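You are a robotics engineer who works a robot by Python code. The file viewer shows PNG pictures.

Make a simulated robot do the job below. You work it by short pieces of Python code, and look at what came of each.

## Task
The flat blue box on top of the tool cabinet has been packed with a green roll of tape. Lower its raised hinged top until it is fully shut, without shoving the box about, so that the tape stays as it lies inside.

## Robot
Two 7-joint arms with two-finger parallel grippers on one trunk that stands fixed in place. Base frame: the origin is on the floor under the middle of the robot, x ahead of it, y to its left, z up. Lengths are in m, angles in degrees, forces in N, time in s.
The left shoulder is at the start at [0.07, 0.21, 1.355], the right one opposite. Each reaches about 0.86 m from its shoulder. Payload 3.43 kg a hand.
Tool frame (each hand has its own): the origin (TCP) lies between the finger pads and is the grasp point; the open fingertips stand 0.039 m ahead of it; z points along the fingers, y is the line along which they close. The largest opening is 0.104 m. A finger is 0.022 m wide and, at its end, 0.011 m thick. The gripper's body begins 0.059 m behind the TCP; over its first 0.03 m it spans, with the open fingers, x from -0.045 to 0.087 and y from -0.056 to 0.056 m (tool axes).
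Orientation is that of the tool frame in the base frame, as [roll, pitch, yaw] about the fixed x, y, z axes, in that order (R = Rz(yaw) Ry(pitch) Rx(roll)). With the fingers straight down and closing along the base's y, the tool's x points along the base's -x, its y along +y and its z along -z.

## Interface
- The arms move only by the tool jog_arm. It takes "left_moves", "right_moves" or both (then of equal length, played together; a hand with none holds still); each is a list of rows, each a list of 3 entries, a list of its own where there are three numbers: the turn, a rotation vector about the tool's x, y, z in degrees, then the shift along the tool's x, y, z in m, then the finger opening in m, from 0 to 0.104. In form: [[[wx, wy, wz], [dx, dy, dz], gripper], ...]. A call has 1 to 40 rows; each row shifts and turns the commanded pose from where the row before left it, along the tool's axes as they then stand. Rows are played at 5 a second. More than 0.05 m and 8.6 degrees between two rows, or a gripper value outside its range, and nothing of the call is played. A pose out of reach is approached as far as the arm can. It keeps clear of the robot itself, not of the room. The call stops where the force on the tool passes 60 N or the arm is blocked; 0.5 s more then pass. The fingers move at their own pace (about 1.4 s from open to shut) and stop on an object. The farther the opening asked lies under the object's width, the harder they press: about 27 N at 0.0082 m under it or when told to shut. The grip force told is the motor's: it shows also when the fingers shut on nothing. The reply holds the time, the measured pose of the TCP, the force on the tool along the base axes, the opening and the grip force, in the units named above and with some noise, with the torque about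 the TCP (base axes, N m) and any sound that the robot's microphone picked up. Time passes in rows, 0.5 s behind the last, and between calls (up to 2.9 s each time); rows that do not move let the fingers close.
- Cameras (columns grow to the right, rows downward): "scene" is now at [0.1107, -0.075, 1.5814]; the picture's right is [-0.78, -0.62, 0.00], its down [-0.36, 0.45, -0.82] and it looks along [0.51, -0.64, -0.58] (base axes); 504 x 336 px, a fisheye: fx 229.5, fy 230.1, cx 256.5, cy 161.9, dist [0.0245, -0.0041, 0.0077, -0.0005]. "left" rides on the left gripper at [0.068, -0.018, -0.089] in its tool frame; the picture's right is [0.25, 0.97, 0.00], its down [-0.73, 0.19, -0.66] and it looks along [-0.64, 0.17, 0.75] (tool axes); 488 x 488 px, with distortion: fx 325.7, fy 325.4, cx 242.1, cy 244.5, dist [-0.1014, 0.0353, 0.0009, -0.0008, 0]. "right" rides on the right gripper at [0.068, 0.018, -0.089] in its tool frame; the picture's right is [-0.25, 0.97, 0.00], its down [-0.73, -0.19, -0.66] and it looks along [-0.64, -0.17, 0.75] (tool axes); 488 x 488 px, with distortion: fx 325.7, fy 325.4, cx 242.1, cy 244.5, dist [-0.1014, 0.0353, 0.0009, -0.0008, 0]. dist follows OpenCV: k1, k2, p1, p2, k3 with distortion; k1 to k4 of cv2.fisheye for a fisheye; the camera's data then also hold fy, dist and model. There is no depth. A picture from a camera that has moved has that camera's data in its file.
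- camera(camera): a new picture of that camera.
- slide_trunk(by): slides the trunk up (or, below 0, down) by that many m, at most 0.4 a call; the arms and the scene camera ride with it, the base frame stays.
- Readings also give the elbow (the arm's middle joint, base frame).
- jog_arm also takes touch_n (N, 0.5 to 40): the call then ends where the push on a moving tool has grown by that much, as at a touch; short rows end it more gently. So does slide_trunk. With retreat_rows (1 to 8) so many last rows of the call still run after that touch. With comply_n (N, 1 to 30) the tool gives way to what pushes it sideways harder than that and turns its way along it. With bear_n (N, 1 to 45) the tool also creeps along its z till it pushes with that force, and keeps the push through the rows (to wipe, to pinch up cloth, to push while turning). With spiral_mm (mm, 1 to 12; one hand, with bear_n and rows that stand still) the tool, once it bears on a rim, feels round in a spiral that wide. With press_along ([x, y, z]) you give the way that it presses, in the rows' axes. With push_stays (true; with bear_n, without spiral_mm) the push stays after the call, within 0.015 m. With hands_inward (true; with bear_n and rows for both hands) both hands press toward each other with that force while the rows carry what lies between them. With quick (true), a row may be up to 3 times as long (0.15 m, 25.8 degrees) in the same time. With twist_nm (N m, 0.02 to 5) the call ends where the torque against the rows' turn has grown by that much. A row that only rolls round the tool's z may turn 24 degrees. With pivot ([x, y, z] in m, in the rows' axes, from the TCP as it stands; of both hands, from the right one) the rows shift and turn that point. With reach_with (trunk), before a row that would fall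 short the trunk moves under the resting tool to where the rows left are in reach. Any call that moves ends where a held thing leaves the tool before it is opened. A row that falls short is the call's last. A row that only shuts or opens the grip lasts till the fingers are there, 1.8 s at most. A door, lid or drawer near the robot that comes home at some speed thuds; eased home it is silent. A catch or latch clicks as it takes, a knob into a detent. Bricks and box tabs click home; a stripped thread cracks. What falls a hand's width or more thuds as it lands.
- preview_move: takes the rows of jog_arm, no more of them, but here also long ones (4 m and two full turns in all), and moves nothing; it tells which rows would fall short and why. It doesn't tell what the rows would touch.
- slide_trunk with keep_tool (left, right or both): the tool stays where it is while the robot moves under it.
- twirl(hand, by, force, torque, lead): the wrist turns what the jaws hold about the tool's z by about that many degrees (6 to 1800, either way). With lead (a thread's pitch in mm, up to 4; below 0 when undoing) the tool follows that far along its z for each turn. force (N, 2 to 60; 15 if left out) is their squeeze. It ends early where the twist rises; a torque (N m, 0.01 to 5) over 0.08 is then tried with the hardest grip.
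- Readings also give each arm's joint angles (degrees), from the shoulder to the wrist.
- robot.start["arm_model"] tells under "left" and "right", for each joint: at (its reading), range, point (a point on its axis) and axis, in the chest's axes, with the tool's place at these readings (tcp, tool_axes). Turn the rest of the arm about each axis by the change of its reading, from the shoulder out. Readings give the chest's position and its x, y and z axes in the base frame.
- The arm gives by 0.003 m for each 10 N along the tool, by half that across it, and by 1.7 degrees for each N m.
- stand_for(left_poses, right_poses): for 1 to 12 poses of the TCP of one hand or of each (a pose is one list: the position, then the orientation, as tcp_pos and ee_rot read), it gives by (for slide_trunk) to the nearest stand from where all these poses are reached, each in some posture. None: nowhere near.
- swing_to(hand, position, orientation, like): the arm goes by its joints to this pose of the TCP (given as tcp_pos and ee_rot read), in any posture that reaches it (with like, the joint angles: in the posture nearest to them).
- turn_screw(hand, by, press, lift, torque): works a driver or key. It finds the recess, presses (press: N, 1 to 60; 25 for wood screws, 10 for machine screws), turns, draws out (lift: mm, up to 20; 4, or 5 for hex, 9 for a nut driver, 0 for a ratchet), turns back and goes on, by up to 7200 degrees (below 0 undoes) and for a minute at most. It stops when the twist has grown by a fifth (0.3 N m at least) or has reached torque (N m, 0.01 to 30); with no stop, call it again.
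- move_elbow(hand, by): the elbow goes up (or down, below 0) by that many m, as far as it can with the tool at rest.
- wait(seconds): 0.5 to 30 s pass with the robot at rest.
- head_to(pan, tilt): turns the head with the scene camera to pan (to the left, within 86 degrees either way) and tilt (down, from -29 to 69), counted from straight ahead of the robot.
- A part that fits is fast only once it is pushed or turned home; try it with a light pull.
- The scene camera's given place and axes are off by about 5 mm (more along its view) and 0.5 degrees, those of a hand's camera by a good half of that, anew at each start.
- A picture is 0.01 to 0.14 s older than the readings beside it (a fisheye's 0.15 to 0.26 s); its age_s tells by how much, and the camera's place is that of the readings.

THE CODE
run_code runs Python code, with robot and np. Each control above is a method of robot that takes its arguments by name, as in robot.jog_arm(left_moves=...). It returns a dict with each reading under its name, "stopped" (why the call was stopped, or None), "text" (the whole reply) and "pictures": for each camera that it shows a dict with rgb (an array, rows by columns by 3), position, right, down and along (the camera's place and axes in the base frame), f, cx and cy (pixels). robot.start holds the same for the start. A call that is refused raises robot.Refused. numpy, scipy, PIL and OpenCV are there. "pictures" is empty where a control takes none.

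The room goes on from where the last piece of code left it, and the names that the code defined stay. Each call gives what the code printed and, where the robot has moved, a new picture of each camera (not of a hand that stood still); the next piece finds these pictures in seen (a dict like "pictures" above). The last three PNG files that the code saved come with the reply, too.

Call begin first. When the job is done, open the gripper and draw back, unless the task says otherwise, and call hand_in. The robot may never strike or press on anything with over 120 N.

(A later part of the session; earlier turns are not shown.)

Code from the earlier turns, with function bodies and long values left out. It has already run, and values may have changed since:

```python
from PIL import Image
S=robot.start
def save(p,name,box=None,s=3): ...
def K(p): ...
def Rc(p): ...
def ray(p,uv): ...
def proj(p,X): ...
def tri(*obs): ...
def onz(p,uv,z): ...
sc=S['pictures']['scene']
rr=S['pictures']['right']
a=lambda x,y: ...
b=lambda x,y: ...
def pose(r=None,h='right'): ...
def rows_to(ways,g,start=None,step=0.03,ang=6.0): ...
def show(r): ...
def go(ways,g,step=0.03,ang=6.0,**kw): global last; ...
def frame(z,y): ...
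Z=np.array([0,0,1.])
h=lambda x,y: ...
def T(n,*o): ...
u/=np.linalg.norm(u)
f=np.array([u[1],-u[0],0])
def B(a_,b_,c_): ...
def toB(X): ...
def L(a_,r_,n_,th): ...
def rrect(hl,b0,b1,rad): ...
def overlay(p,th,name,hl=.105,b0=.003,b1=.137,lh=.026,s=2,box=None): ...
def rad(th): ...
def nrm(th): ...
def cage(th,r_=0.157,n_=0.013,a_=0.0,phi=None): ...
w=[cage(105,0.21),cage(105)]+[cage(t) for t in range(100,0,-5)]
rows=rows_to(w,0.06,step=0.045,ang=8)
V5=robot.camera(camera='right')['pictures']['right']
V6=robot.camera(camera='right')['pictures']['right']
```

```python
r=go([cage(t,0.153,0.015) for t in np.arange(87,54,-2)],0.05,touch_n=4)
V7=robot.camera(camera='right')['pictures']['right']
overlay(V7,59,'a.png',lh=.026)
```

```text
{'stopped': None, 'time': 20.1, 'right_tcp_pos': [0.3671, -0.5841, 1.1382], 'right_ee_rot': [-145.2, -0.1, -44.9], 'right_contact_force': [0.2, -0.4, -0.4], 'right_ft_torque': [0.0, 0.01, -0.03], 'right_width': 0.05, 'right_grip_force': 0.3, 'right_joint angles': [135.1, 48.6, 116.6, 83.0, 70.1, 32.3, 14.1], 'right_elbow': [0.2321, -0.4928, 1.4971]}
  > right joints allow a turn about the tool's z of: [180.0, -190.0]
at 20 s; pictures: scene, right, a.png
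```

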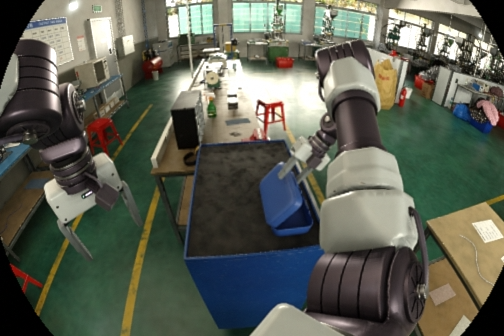

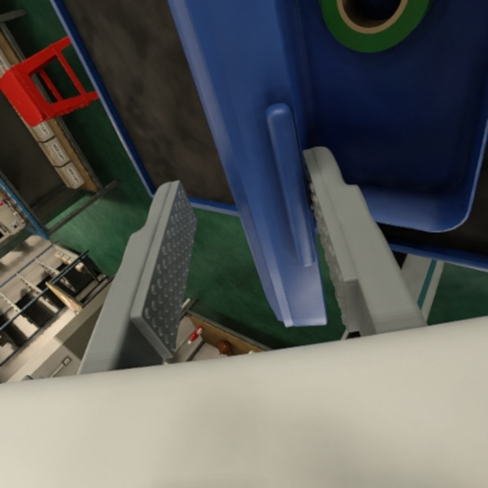

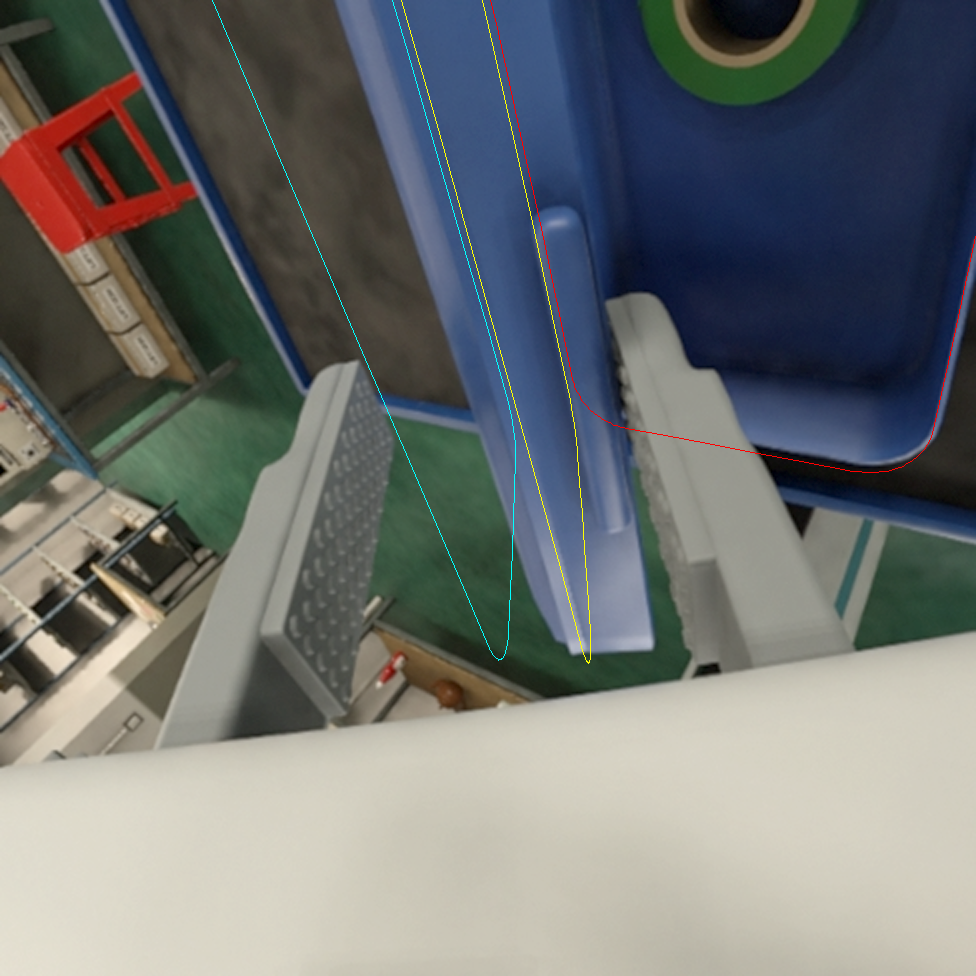

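```python
def rest(th,phi,d,g=0.05,a_=0.0):
    E=L(a_,0.137,0,th); zt=-rad(phi); yt=-nrm(phi)
    return (E-g/2*yt-(0.039-d)*zt,frame(zt,yt))
print(rest(51,55,.022)[0],pose()[0])
w=[rest(t,p_,d) for t,p_,d in zip(np.linspace(49,20,16),np.linspace(53,30,16),np.linspace(.022,.016,16))]
w2=[rest(12,26,.012),rest(7,24,.006),rest(7,24,-.02)]
pv=robot.preview_move(right_moves=rows_to(w+w2,0.05))['text'];print(pv)
pv=robot.preview_move(right_moves=rows_to(w,0.05))['text'];print(pv)
if pv.startswith('every'):
    r=go(w,0.05,touch_n=4)
    V8=robot.camera(camera='right')['pictures']['right']
    overlay(V8,20,'a.png',lh=.026)
```

```text
[ 0.36707251 -0.58702949  1.14073399] [ 0.3671 -0.5841  1.1382]
right hand would fall short: row 18, 19 (row 18: joint 1, 3 at its end (1 is at the shoulder); short by 0.011 m and 2.0 degrees; another posture of the arm reaches the last pose; with reach_with the robot looks for a place from which the rows are in reach)
every row is in reach
{'stopped': None, 'time': 24.6, 'right_tcp_pos': [0.3255, -0.6319, 1.0867], 'right_ee_rot': [-119.8, 0.0, -45.2], 'right_contact_force': [0.0, -0.3, -0.1], 'right_ft_torque': [-0.02, 0.01, -0.01], 'right_width': 0.05, 'right_grip_force': 0.3, 'right_joint angles': [157.7, 92.5, 134.6, 46.6, 73.7, 67.7, 25.8], 'right_elbow': [0.0757, -0.5606, 1.3125]}
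  > right joints allow a turn about the tool's z of: [140.0, -200.0]
at 25 s; pictures: scene, right, a.png
```

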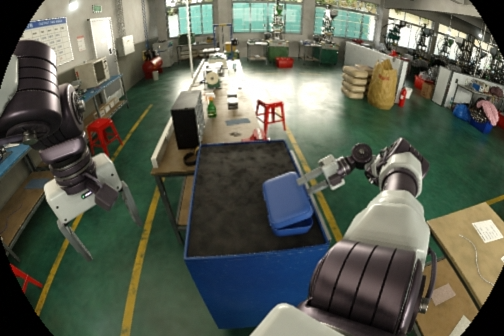

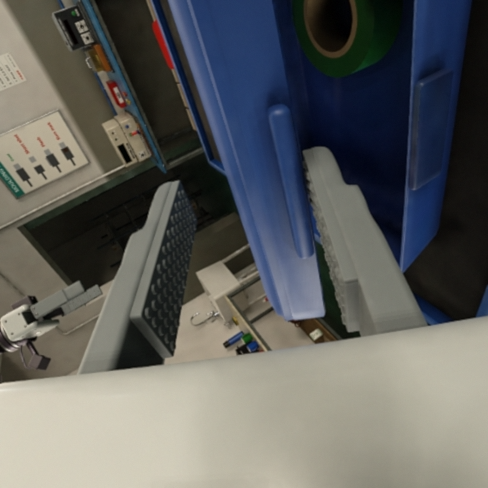

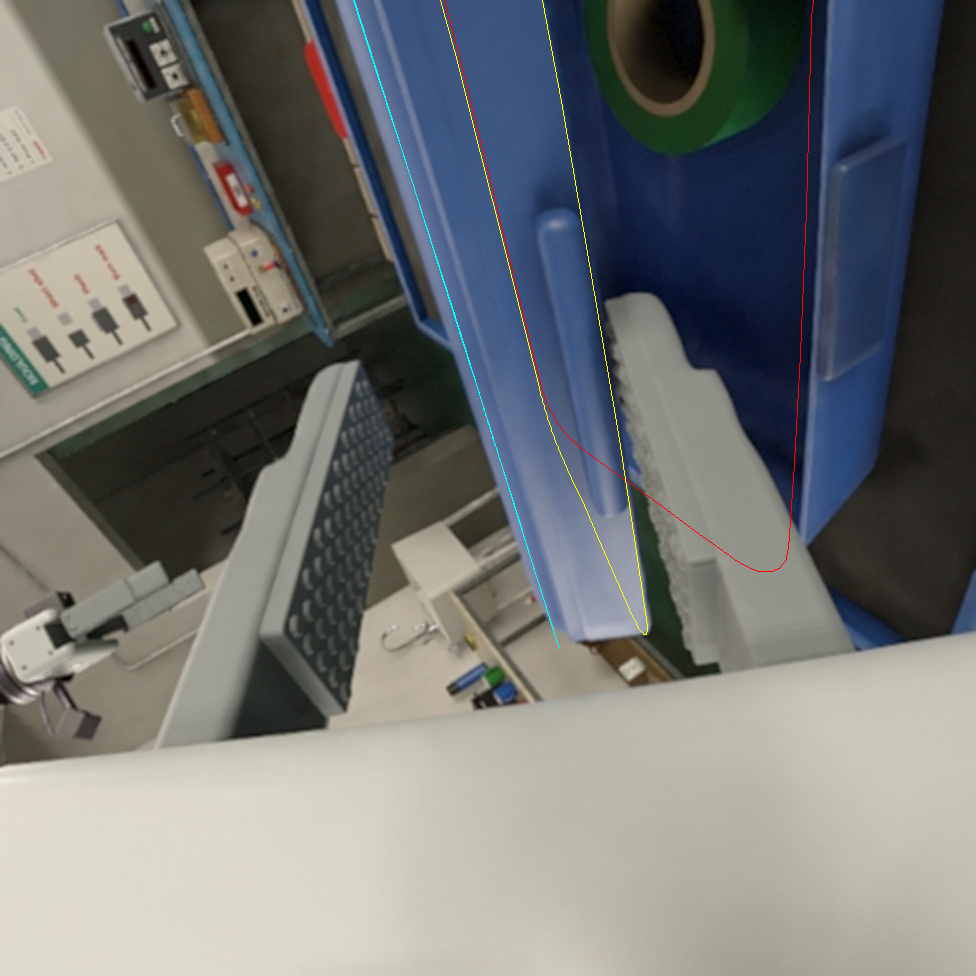

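```python
for phi in(26,30,34,38):
    w=[rest(12,phi,.012),rest(6,phi,.006)]
    p_,q_=w[-1]
    w+= [(p_+0.008*f,q_),(p_+0.018*f,q_),(p_+0.025*f+0.03*Z,q_)]
    print(phi,robot.preview_move(right_moves=rows_to(w,0.05))['text'])
```

```text
26 right hand would fall short: row 3, 4, 5, 6 (row 3: joint 1, 3 at its end (1 is at the shoulder); short by 0.009 m and 0.0 degrees; another posture of the arm reaches the last pose; with reach_with the robot looks for a place from which the rows are in reach)
30 right hand would fall short: row 5 (row 5: joint 3 at its end (1 is at the shoulder); short by 0.009 m and 0.0 degrees; another posture of the arm reaches the last pose; with reach_with the robot looks for a place from which the rows are in reach)
34 every row is in reach
38 every row is in reach
at 25 s; pictures: scene
```

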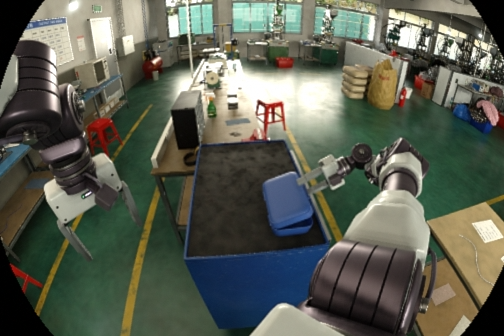

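```python
w=[rest(t,p_,d) for t,p_,d in zip(np.linspace(19,10,8),np.linspace(31,34,8),np.linspace(.016,.011,8))]
r=go(w,0.05,touch_n=2.5)
V9=robot.camera(camera='right')['pictures']['right']
overlay(V9,10,'a.png',lh=.026)
```

```text
{'stopped': None, 'time': 26.6, 'right_tcp_pos': [0.3183, -0.6347, 1.0681], 'right_ee_rot': [-124.0, 0.0, -44.3], 'right_contact_force': [-0.6, -0.2, -0.3], 'right_ft_torque': [-0.03, 0.01, -0.01], 'right_width': 0.05, 'right_grip_force': 0.2, 'right_joint angles': [156.9, 89.9, 130.6, 50.5, 66.5, 65.0, 16.7], 'right_elbow': [0.0791, -0.5678, 1.3311]}
  > right joints allow a turn about the tool's z of: [150.0, -180.0]
at 27 s; pictures: scene, right, a.png
```

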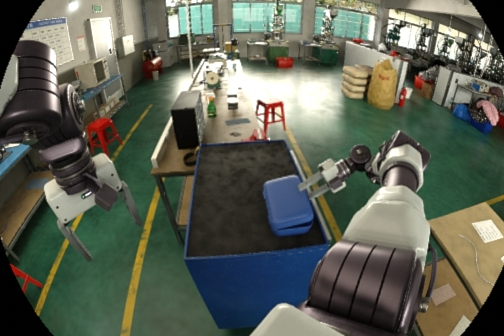

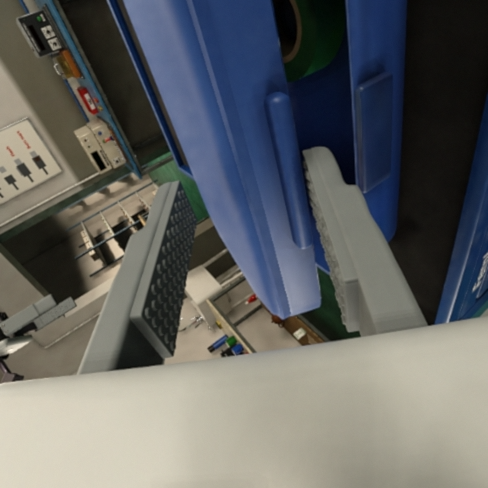

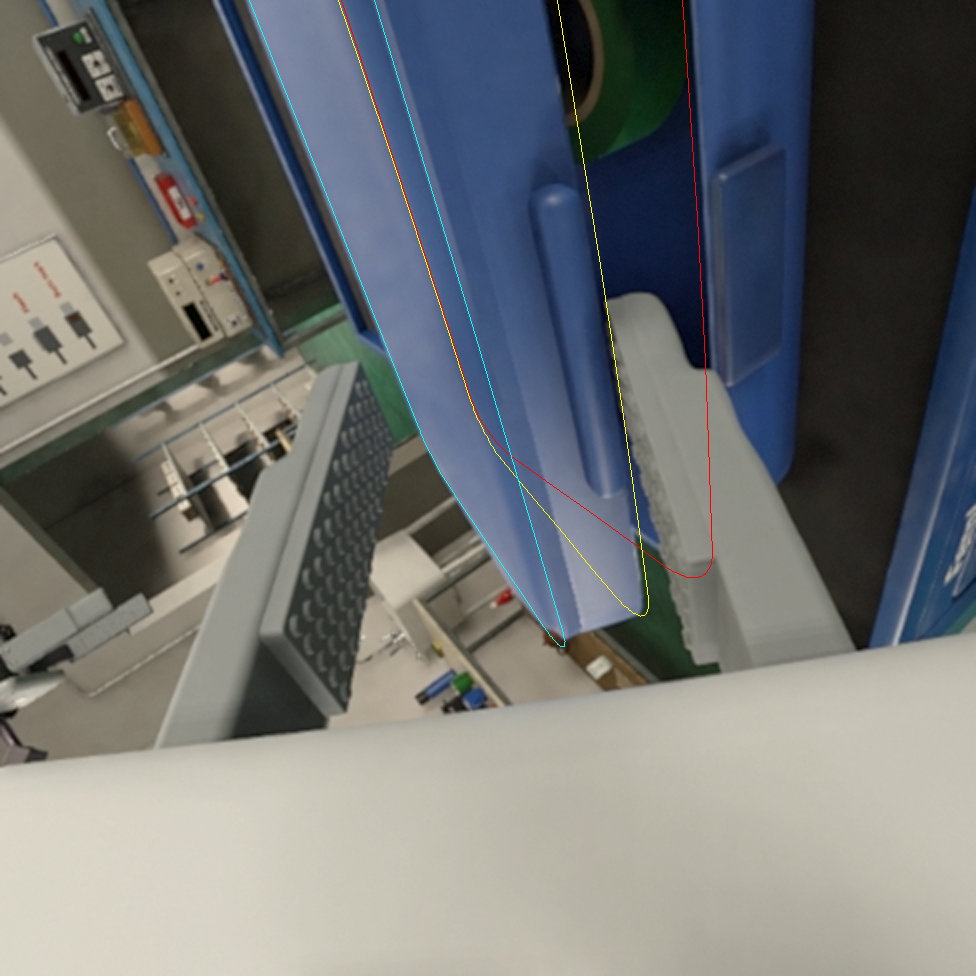

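```python
w=[rest(t,34,d) for t,d in zip(np.linspace(9.5,6.3,5),np.linspace(.0105,.007,5))]
p_,q_=w[-1]
w+=[(p_+k*0.0015*f-max(0,k-3)*0.0006*Z,q_) for k in range(1,12)]
r=go(w,0.05,touch_n=2.5)
V10=robot.camera(camera='right')['pictures']['right']
overlay(V10,0,'a.png',lh=.026)
```

```text
{'stopped': None, 'time': 30.0, 'right_tcp_pos': [0.3044, -0.6509, 1.0535], 'right_ee_rot': [-124.0, 0.0, -44.9], 'right_contact_force': [-0.4, -0.8, -0.1], 'right_ft_torque': [0.03, -0.01, 0.03], 'right_width': 0.05, 'right_grip_force': 0.0, 'right_joint angles': [158.7, 96.4, 136.5, 41.5, 64.4, 74.1, 17.5], 'right_elbow': [0.0692, -0.5597, 1.2944]}
  > right joints allow a turn about the tool's z of: [160.0, -190.0]
  > heard: click
at 30 s; pictures: scene, right, a.png
```

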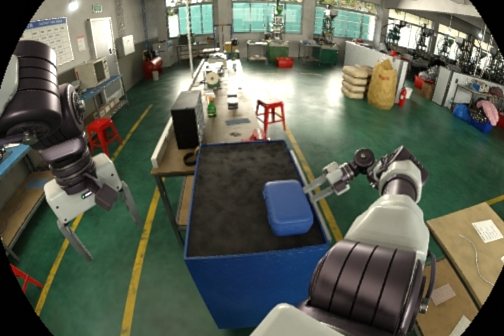

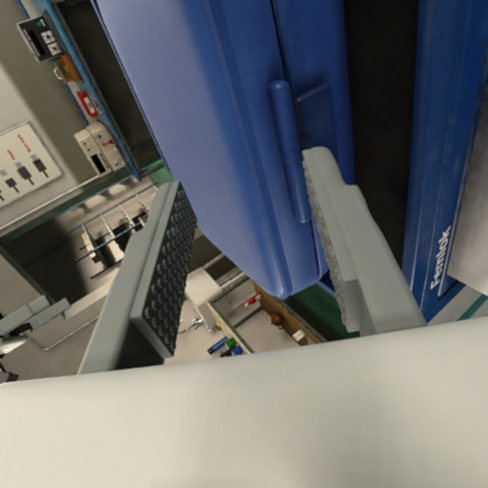

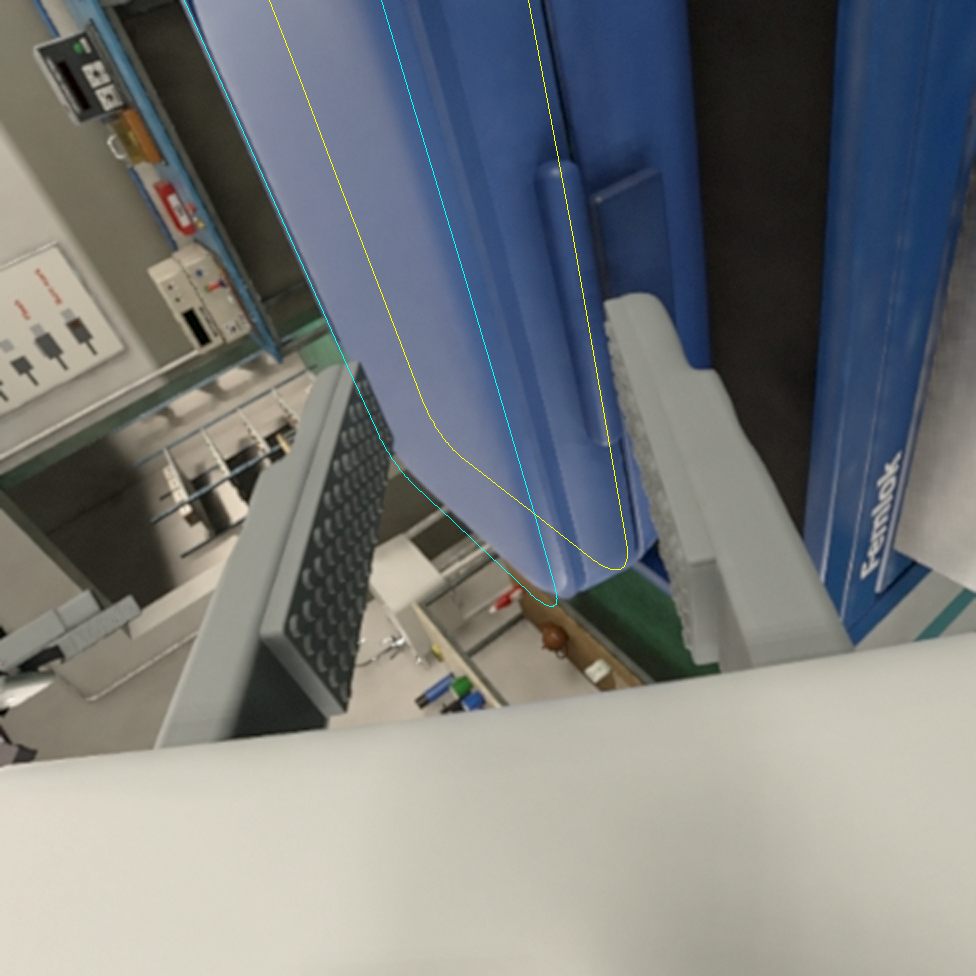

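```python
save(V10,'a.png',(220,0,400,300),4)
p_,q_=pose()
q2=frame(-rad(45),-nrm(45))
r=go([(p_+0.006*f+0.006*Z,q_),(p_+0.012*f+0.035*Z,frame(-rad(40),-nrm(40))),(p_+0.01*f+0.07*Z-0.03*u,q2)],0.05,step=0.015,touch_n=4)
V11=robot.camera(camera='right')['pictures']['right']
overlay(V11,0,'b.png',lh=.026)
```

```text
{'stopped': None, 'time': 33.9, 'right_tcp_pos': [0.273, -0.64, 1.1222], 'right_ee_rot': [-135.1, 0.0, -45.1], 'right_contact_force': [-0.3, 0.1, -0.1], 'right_ft_torque': [0.0, -0.02, -0.02], 'right_width': 0.05, 'right_grip_force': 0.0, 'right_joint angles': [151.7, 71.2, 104.9, 63.0, 83.0, 45.4, 19.9], 'right_elbow': [0.1197, -0.5548, 1.4268]}
  > right joints allow a turn about the tool's z of: [160.0, -190.0]
at 34 s; pictures: scene, right, a.png, b.png
```

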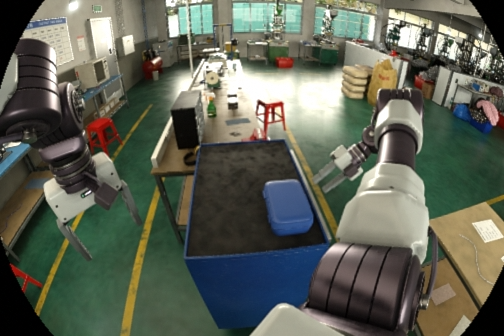

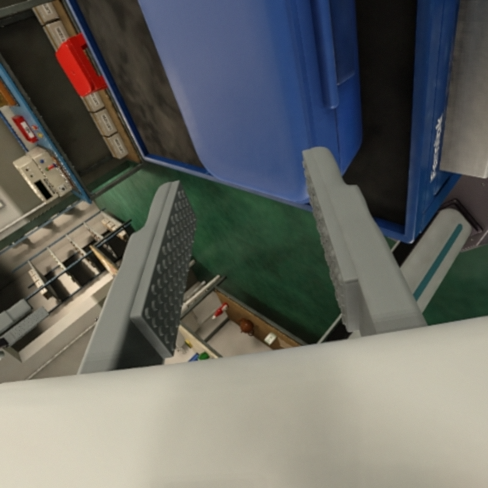

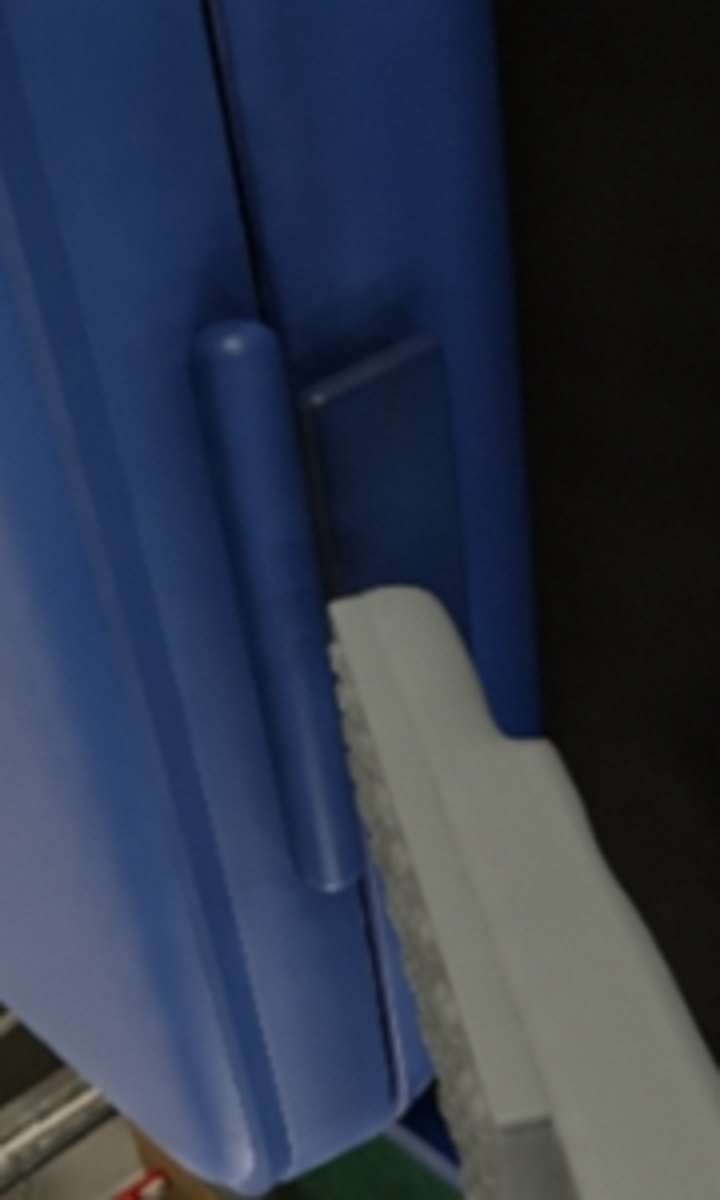

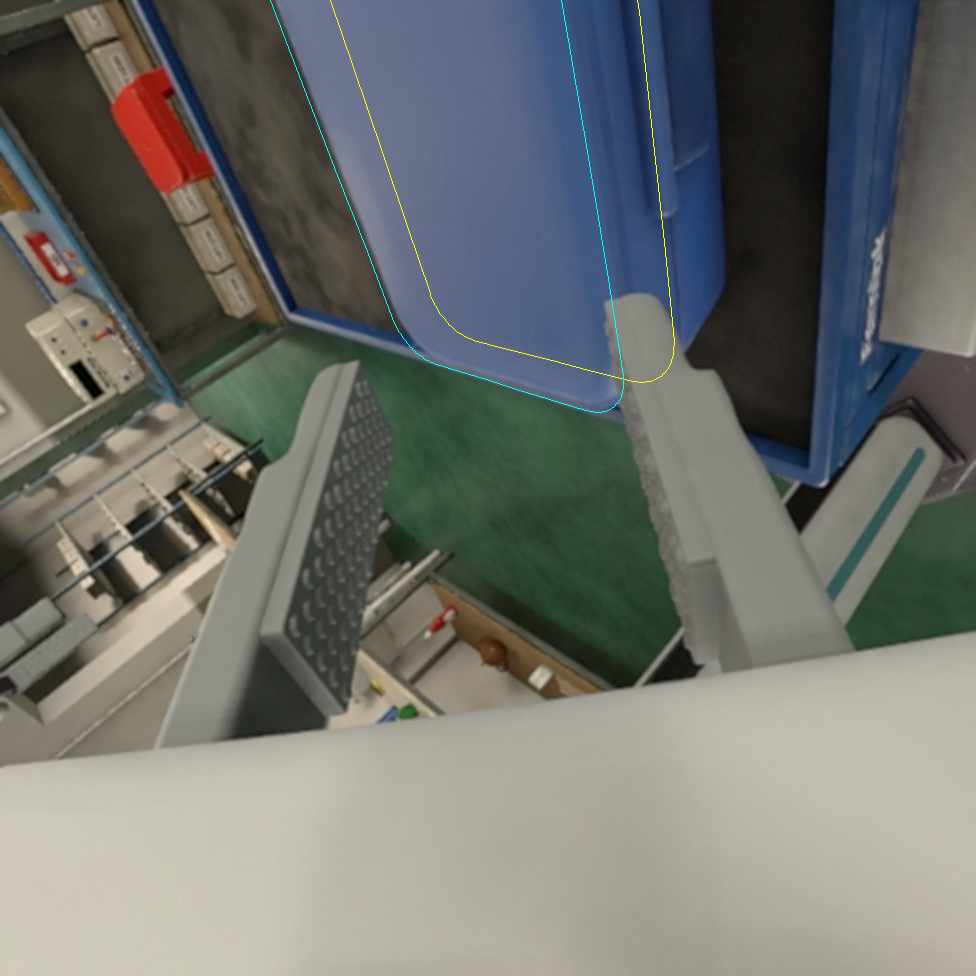

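```python
Qd=frame(-Z,f)
r=go([(B(0,0.105,0.13),Qd)],0.0,step=0.02)
r=go([(B(0,0.105,0.078),Qd)],0.0,step=0.015,touch_n=4)
for i in range(1):
    r=go([(B(0,0.105,0.056),Qd)],0.0,step=0.001,touch_n=5)
    print(toB(pose()[0]))
r=robot.wait(seconds=0.6);show(r)
```

```text
{'stopped': None, 'time': 35.9, 'right_tcp_pos': [0.3495, -0.6026, 1.1393], 'right_ee_rot': [179.8, 0.0, -44.8], 'right_contact_force': [0.0, -0.6, 0.9], 'right_ft_torque': [0.0, 0.01, 0.0], 'right_width': 0.0004, 'right_grip_force': 26.3, 'right_joint angles': [123.0, 24.9, 110.5, 94.3, 52.3, 26.8, 11.8], 'right_elbow': [0.337, -0.3854, 1.5171]}
  > right joints allow a turn about the tool's z of: [190.0, -190.0]
{'stopped': None, 'time': 38.6, 'right_tcp_pos': [0.3454, -0.6101, 1.0822], 'right_ee_rot': [-179.9, 0.0, -44.8], 'right_contact_force': [0.2, -0.1, 0.1], 'right_ft_torque': [0.0, 0.0, 0.0], 'right_width': 0.0004, 'right_grip_force': 25.7, 'right_joint angles': [116.2, 28.7, 115.6, 91.8, 50.7, 21.3, 11.9], 'right_elbow': [0.3434, -0.4066, 1.4763]}
  > right joints allow a turn about the tool's z of: [180.0, -190.0]
{'stopped': None, 'time': 43.5, 'right_tcp_pos': [0.3476, -0.6085, 1.063], 'right_ee_rot': [-179.9, 0.0, -44.8], 'right_contact_force': [-0.4, 1.4, 0.3], 'right_ft_torque': [0.0, -0.02, 0.03], 'right_width': 0.0004, 'right_grip_force': 27.1, 'right_joint angles': [113.5, 29.4, 117.8, 91.1, 50.0, 19.4, 12.4], 'right_elbow': [0.3473, -0.4064, 1.4602]}
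  > right joints allow a turn about the tool's z of: [180.0, -200.0]
[0.0013 0.1044 0.057 ]
{'stopped': None, 'time': 44.1, 'right_tcp_pos': [0.3476, -0.6085, 1.063], 'right_ee_rot': [-179.9, 0.0, -44.8], 'right_contact_force': [-0.1, 0.0, -0.4], 'right_mean force': [0.17, -0.03, 0.15], 'right_ft_torque': [-0.02, 0.01, -0.01], 'right_width': 0.0004, 'right_grip_force': 27.0, 'right_joint angles': [113.5, 29.4, 117.8, 91.1, 50.0, 19.4, 12.4], 'right_elbow': [0.3473, -0.4064, 1.4602]}
at 44 s; pictures: scene, right
```

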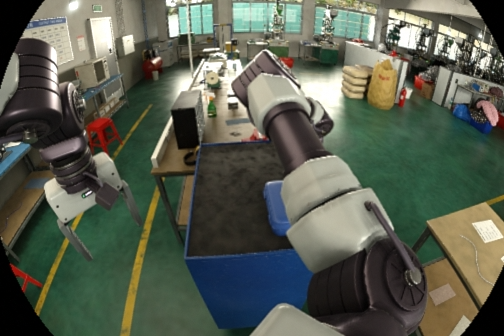

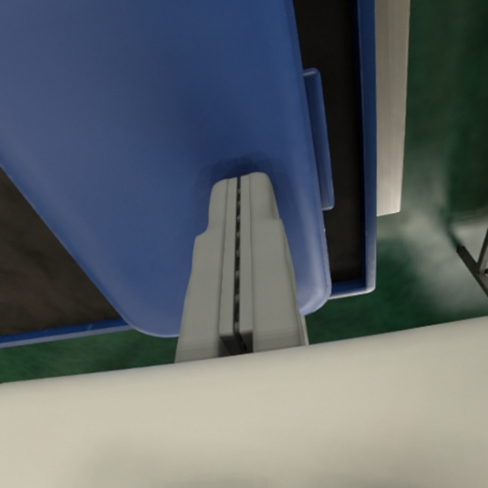

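```python
V12=seen['right'];p_,q_=pose()
for z in(0.030,0.035,0.039,0.045):
    print(z,proj(V12,p_+q_.apply([0.011,0,z])), proj(V12,p_+q_.apply([0.008,0,z])))
save(V12,'a.png',(170,40,380,260),5)
overlay(V12,0,'b.png',lh=.026)
print(toB(tri((V10,h(556,170)),(V12,(312,70)))[0]),toB(tri((V10,h(605,440)),(V12,(329,208)),(V11,h(668,215)))[0]))
```

```text
0.03 [[232.16925877 161.43775115]] [[234.17663834 167.97768204]]
0.035 [[232.47000229 155.875019  ]] [[234.41502554 162.29355264]]
0.039 [[232.69841967 151.65790885]] [[234.59622061 157.98079676]]
0.045 [[233.0223513  145.68872103]] [[234.85338572 151.87094892]]
[0.0326 0.1427 0.005 ] [-0.0354  0.1427  0.0052]
at 44 s; pictures: a.png, b.png
```

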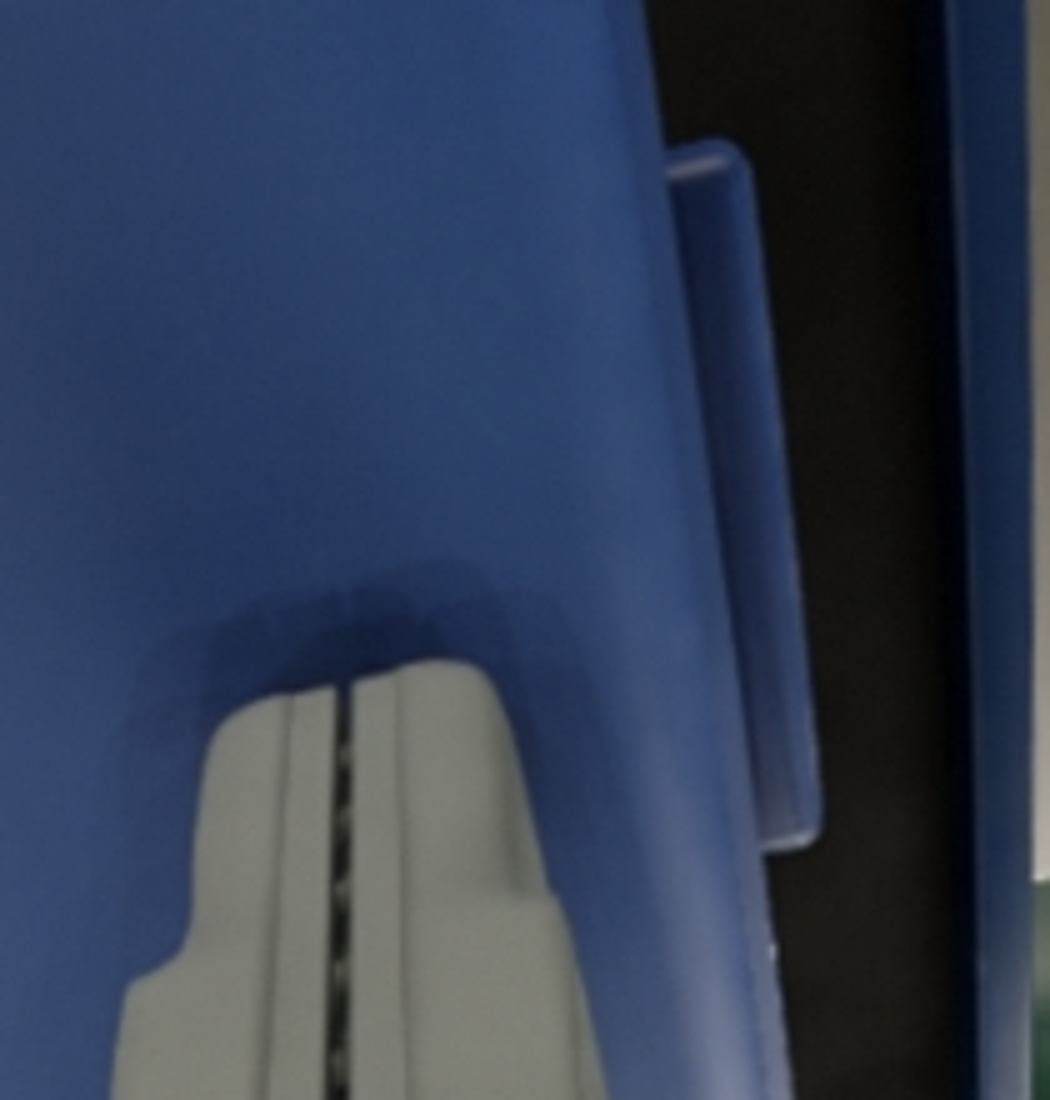

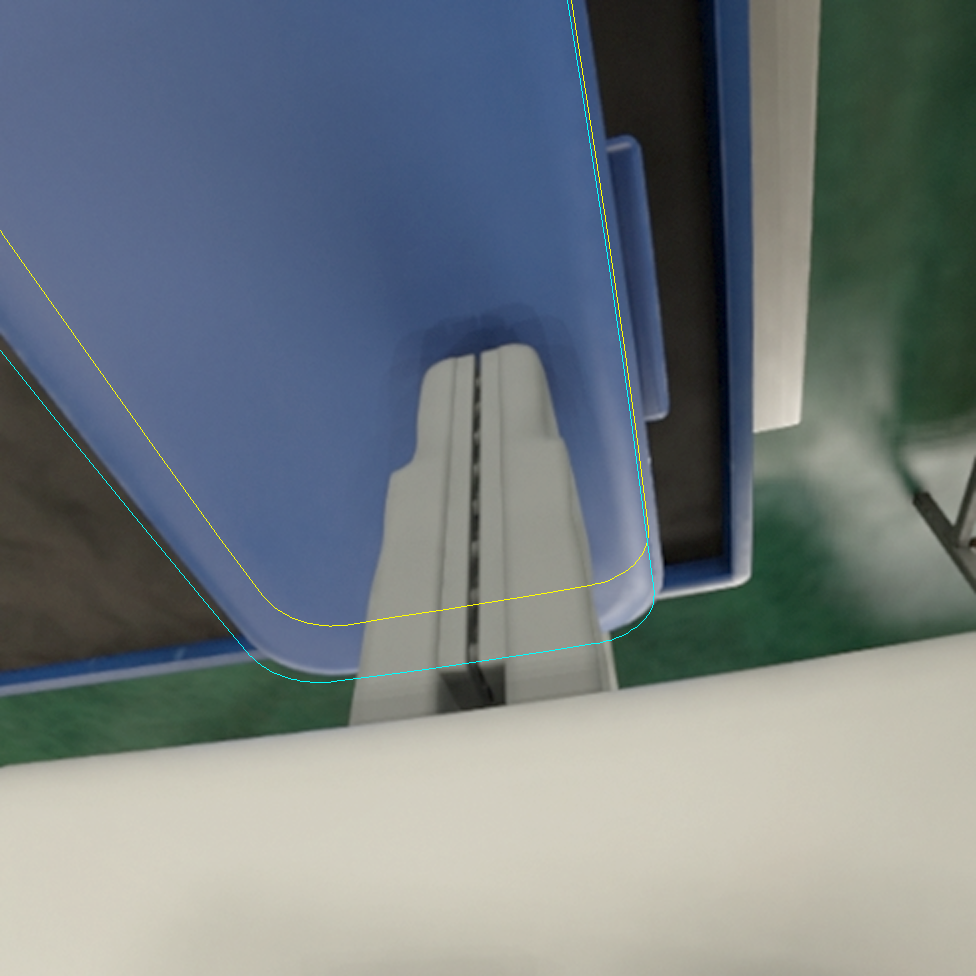

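```python
r=go([(B(0.001,0.1045,0.044),Qd)],0.0,step=0.0006,touch_n=4)
print(toB(pose()[0]))
r=robot.wait(seconds=0.6);show(r)
```

```text
{'stopped': "stopped in row 15 (right hand): the force on the tool changed by as much as was asked; the commanded pose now lies on the row's line, as far along as the tool got", 'time': 47.8, 'right_tcp_pos': [0.3477, -0.6101, 1.0552], 'right_ee_rot': [-179.9, 0.0, -44.8], 'right_contact_force': [0.6, 0.1, 1.6], 'right_ft_torque': [0.05, -0.02, -0.01], 'right_width': 0.0004, 'right_grip_force': 21.1, 'right_joint angles': [112.5, 29.8, 118.6, 90.4, 49.8, 18.9, 12.7], 'right_elbow': [0.3502, -0.409, 1.4535]}
  > right joints allow a turn about the tool's z of: [180.0, -200.0]
  > stopped in row 15 (right hand): the force on the tool changed by as much as was asked; the commanded pose now lies on the row's line, as far along as the tool got
[0.0025 0.1055 0.0492]
{'stopped': None, 'time': 48.4, 'right_tcp_pos': [0.3469, -0.6098, 1.0553], 'right_ee_rot': [-179.9, 0.0, -44.7], 'right_contact_force': [0.5, 0.5, 1.0], 'right_mean force': [0.02, 0.17, 0.79], 'right_ft_torque': [0.02, -0.02, 0.02], 'right_width': 0.0004, 'right_grip_force': 26.6, 'right_joint angles': [112.5, 29.8, 118.5, 90.5, 49.8, 18.9, 12.6], 'right_elbow': [0.3502, -0.409, 1.4535]}
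at 48 s; pictures: scene, right
```

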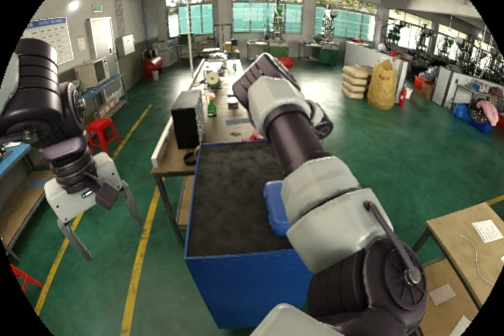

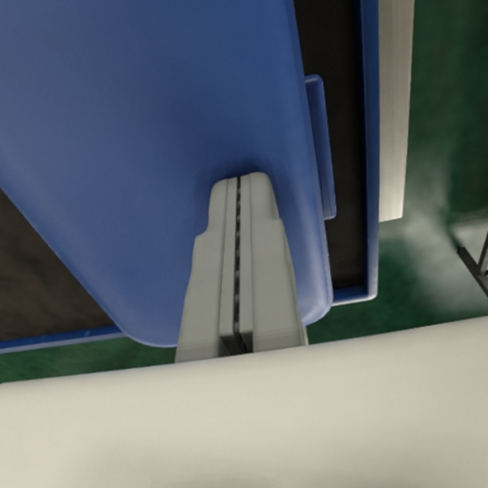

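```python
zero=[[0,0,0],[0,0,0],0.0]
last=robot.jog_arm(right_moves=[zero]*10,bear_n=8);show(last)
print(toB(pose()[0]))
V13=robot.camera(camera='right')['pictures']['right']
p_,q_=pose()
r=go([(p_+0.04*Z,q_)],0.0,step=0.01)
```

```text
{'stopped': None, 'time': 50.5, 'right_tcp_pos': [0.3468, -0.6098, 1.0552], 'right_ee_rot': [180.0, -0.1, -44.7], 'right_contact_force': [-0.1, 0.2, 6.6], 'right_mean force': [0.21, -0.72, 7.15], 'right_ft_torque': [0.01, 0.03, 0.03], 'right_width': 0.0004, 'right_grip_force': 22.0, 'right_joint angles': [112.4, 29.9, 118.6, 90.2, 49.7, 18.9, 12.7], 'right_elbow': [0.3507, -0.4109, 1.4544]}
  > right joints allow a turn about the tool's z of: [180.0, -200.0]
[0.0017 0.1059 0.0492]
{'stopped': None, 'time': 52.1, 'right_tcp_pos': [0.3458, -0.6103, 1.0901], 'right_ee_rot': [-179.9, 0.0, -44.7], 'right_contact_force': [0.7, 0.0, -0.6], 'right_ft_torque': [-0.01, 0.01, 0.02], 'right_width': 0.0004, 'right_grip_force': 26.7, 'right_joint angles': [116.9, 28.1, 114.4, 92.1, 51.6, 21.9, 12.1], 'right_elbow': [0.3465, -0.4014, 1.479]}
  > right joints allow a turn about the tool's z of: [190.0, -190.0]
at 52 s; pictures: scene, right
```

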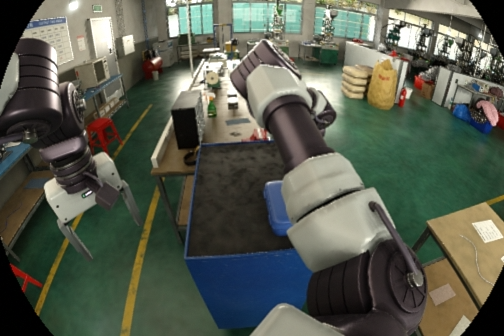

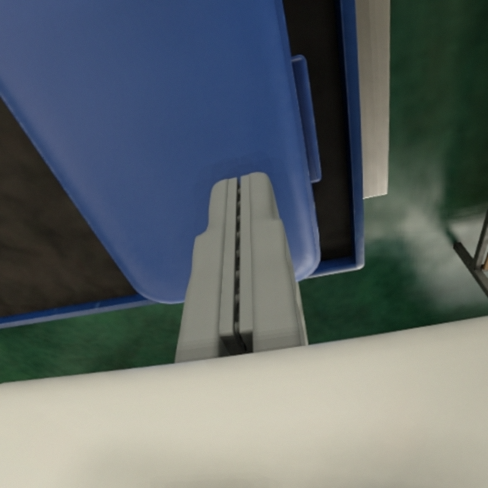

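```python
p_,q_=pose()
r=go([(p_+0.12*Z,q_)],0.104)
P0,Q0=pose(S)
r=go([(P0,Q0)],0.104,ang=8)
Vr=robot.camera(camera='right')['pictures']['right']
Vs=robot.camera(camera='scene')['pictures']['scene']
overlay(Vr,0,'a.png',lh=.024,s=4,box=(170,70,390,290))
overlay(rr,105,'b.png',lh=.024,s=4,box=(170,70,390,290))
A=np.hstack([sc['rgb'][150:260,235:335],Vs['rgb'][150:260,235:335]])
Image.fromarray(A).resize((1200,660),Image.BICUBIC).save('c.png')
```

```text
{'stopped': None, 'time': 53.5, 'right_tcp_pos': [0.3473, -0.609, 1.2105], 'right_ee_rot': [-179.9, -0.2, -44.9], 'right_contact_force': [-1.0, -0.2, 0.3], 'right_ft_torque': [0.01, 0.05, 0.01], 'right_width': 0.1022, 'right_grip_force': 0.0, 'right_joint angles': [130.2, 22.8, 103.7, 91.5, 57.3, 35.3, 14.6], 'right_elbow': [0.3166, -0.3734, 1.5544]}
  > right joints allow a turn about the tool's z of: [190.0, -190.0]
{'stopped': None, 'time': 57.4, 'right_tcp_pos': [0.1907, -0.5778, 1.2964], 'right_ee_rot': [179.9, 0.3, -179.9], 'right_contact_force': [-0.3, 0.4, -0.2], 'right_ft_torque': [0.02, -0.01, 0.0], 'right_width': 0.1043, 'right_grip_force': 0.0, 'right_joint angles': [156.4, 15.9, 91.4, 113.3, 34.3, 44.8, 117.0], 'right_elbow': [0.2018, -0.3368, 1.6623]}
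  > right joints allow a turn about the tool's z of: [60.0, -300.0]
at 57 s; pictures: scene, right, a.png, b.png, c.png
```

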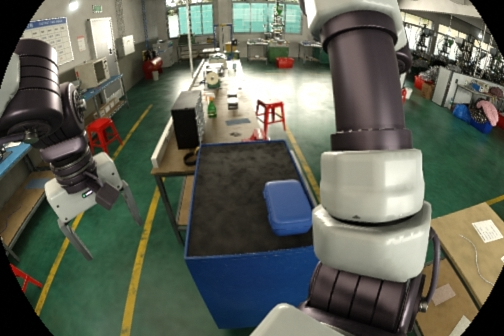

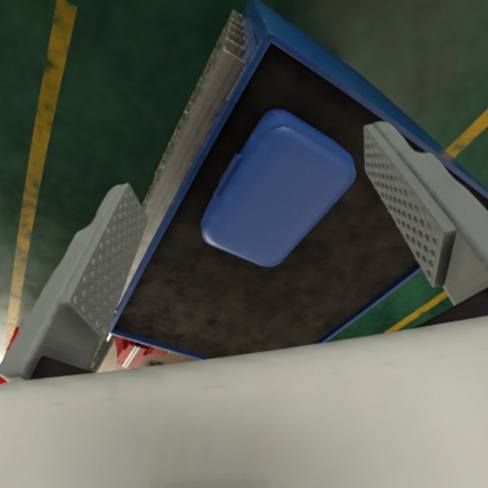

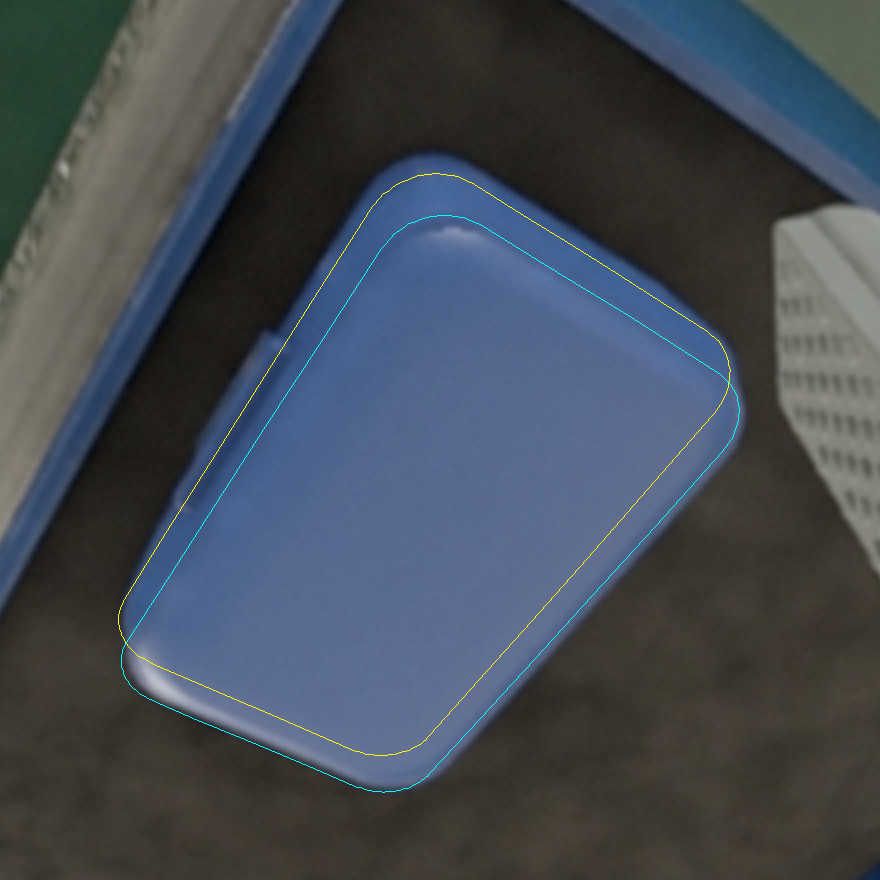

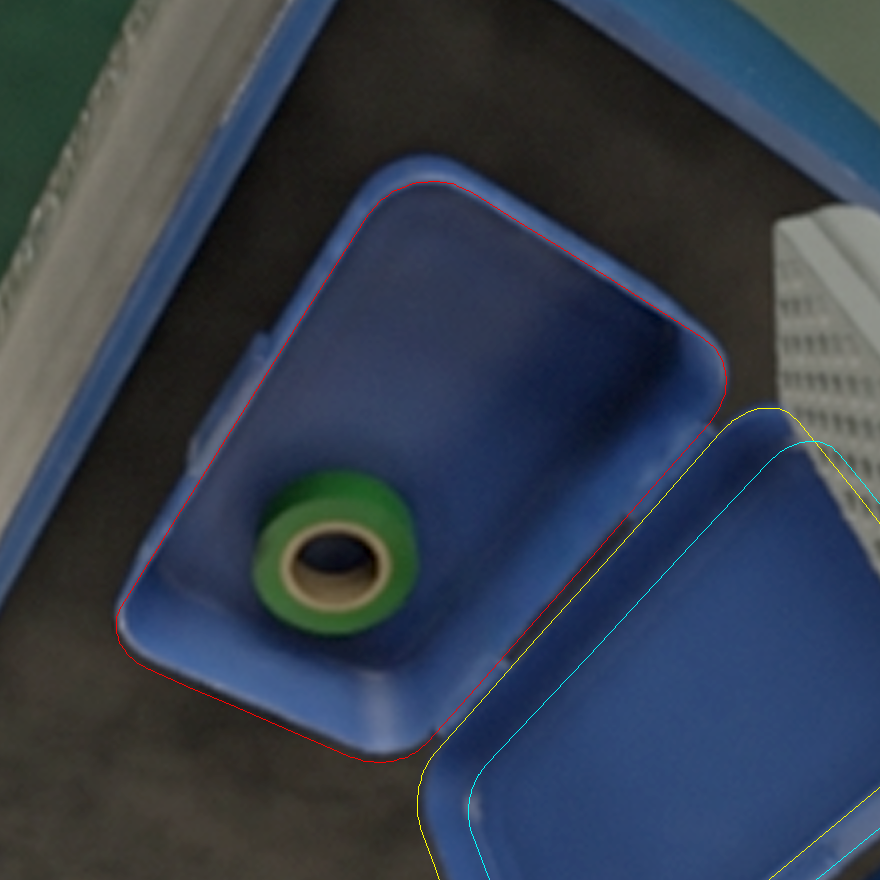

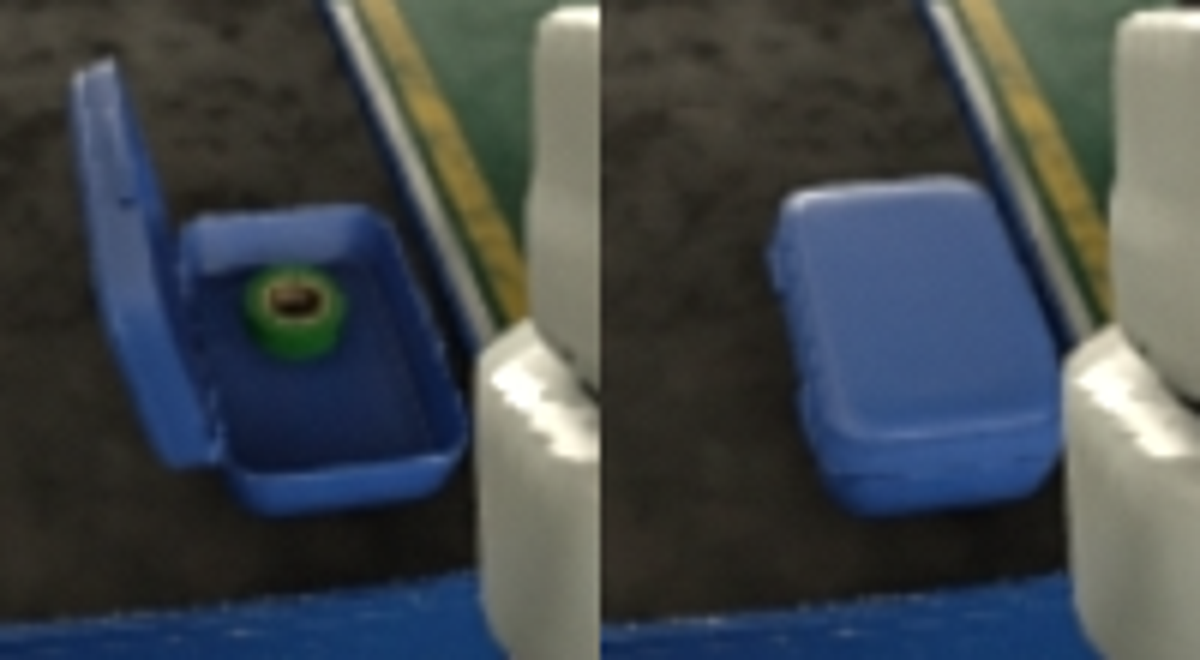

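Request:
hand_in()

```text
Handed in.
```

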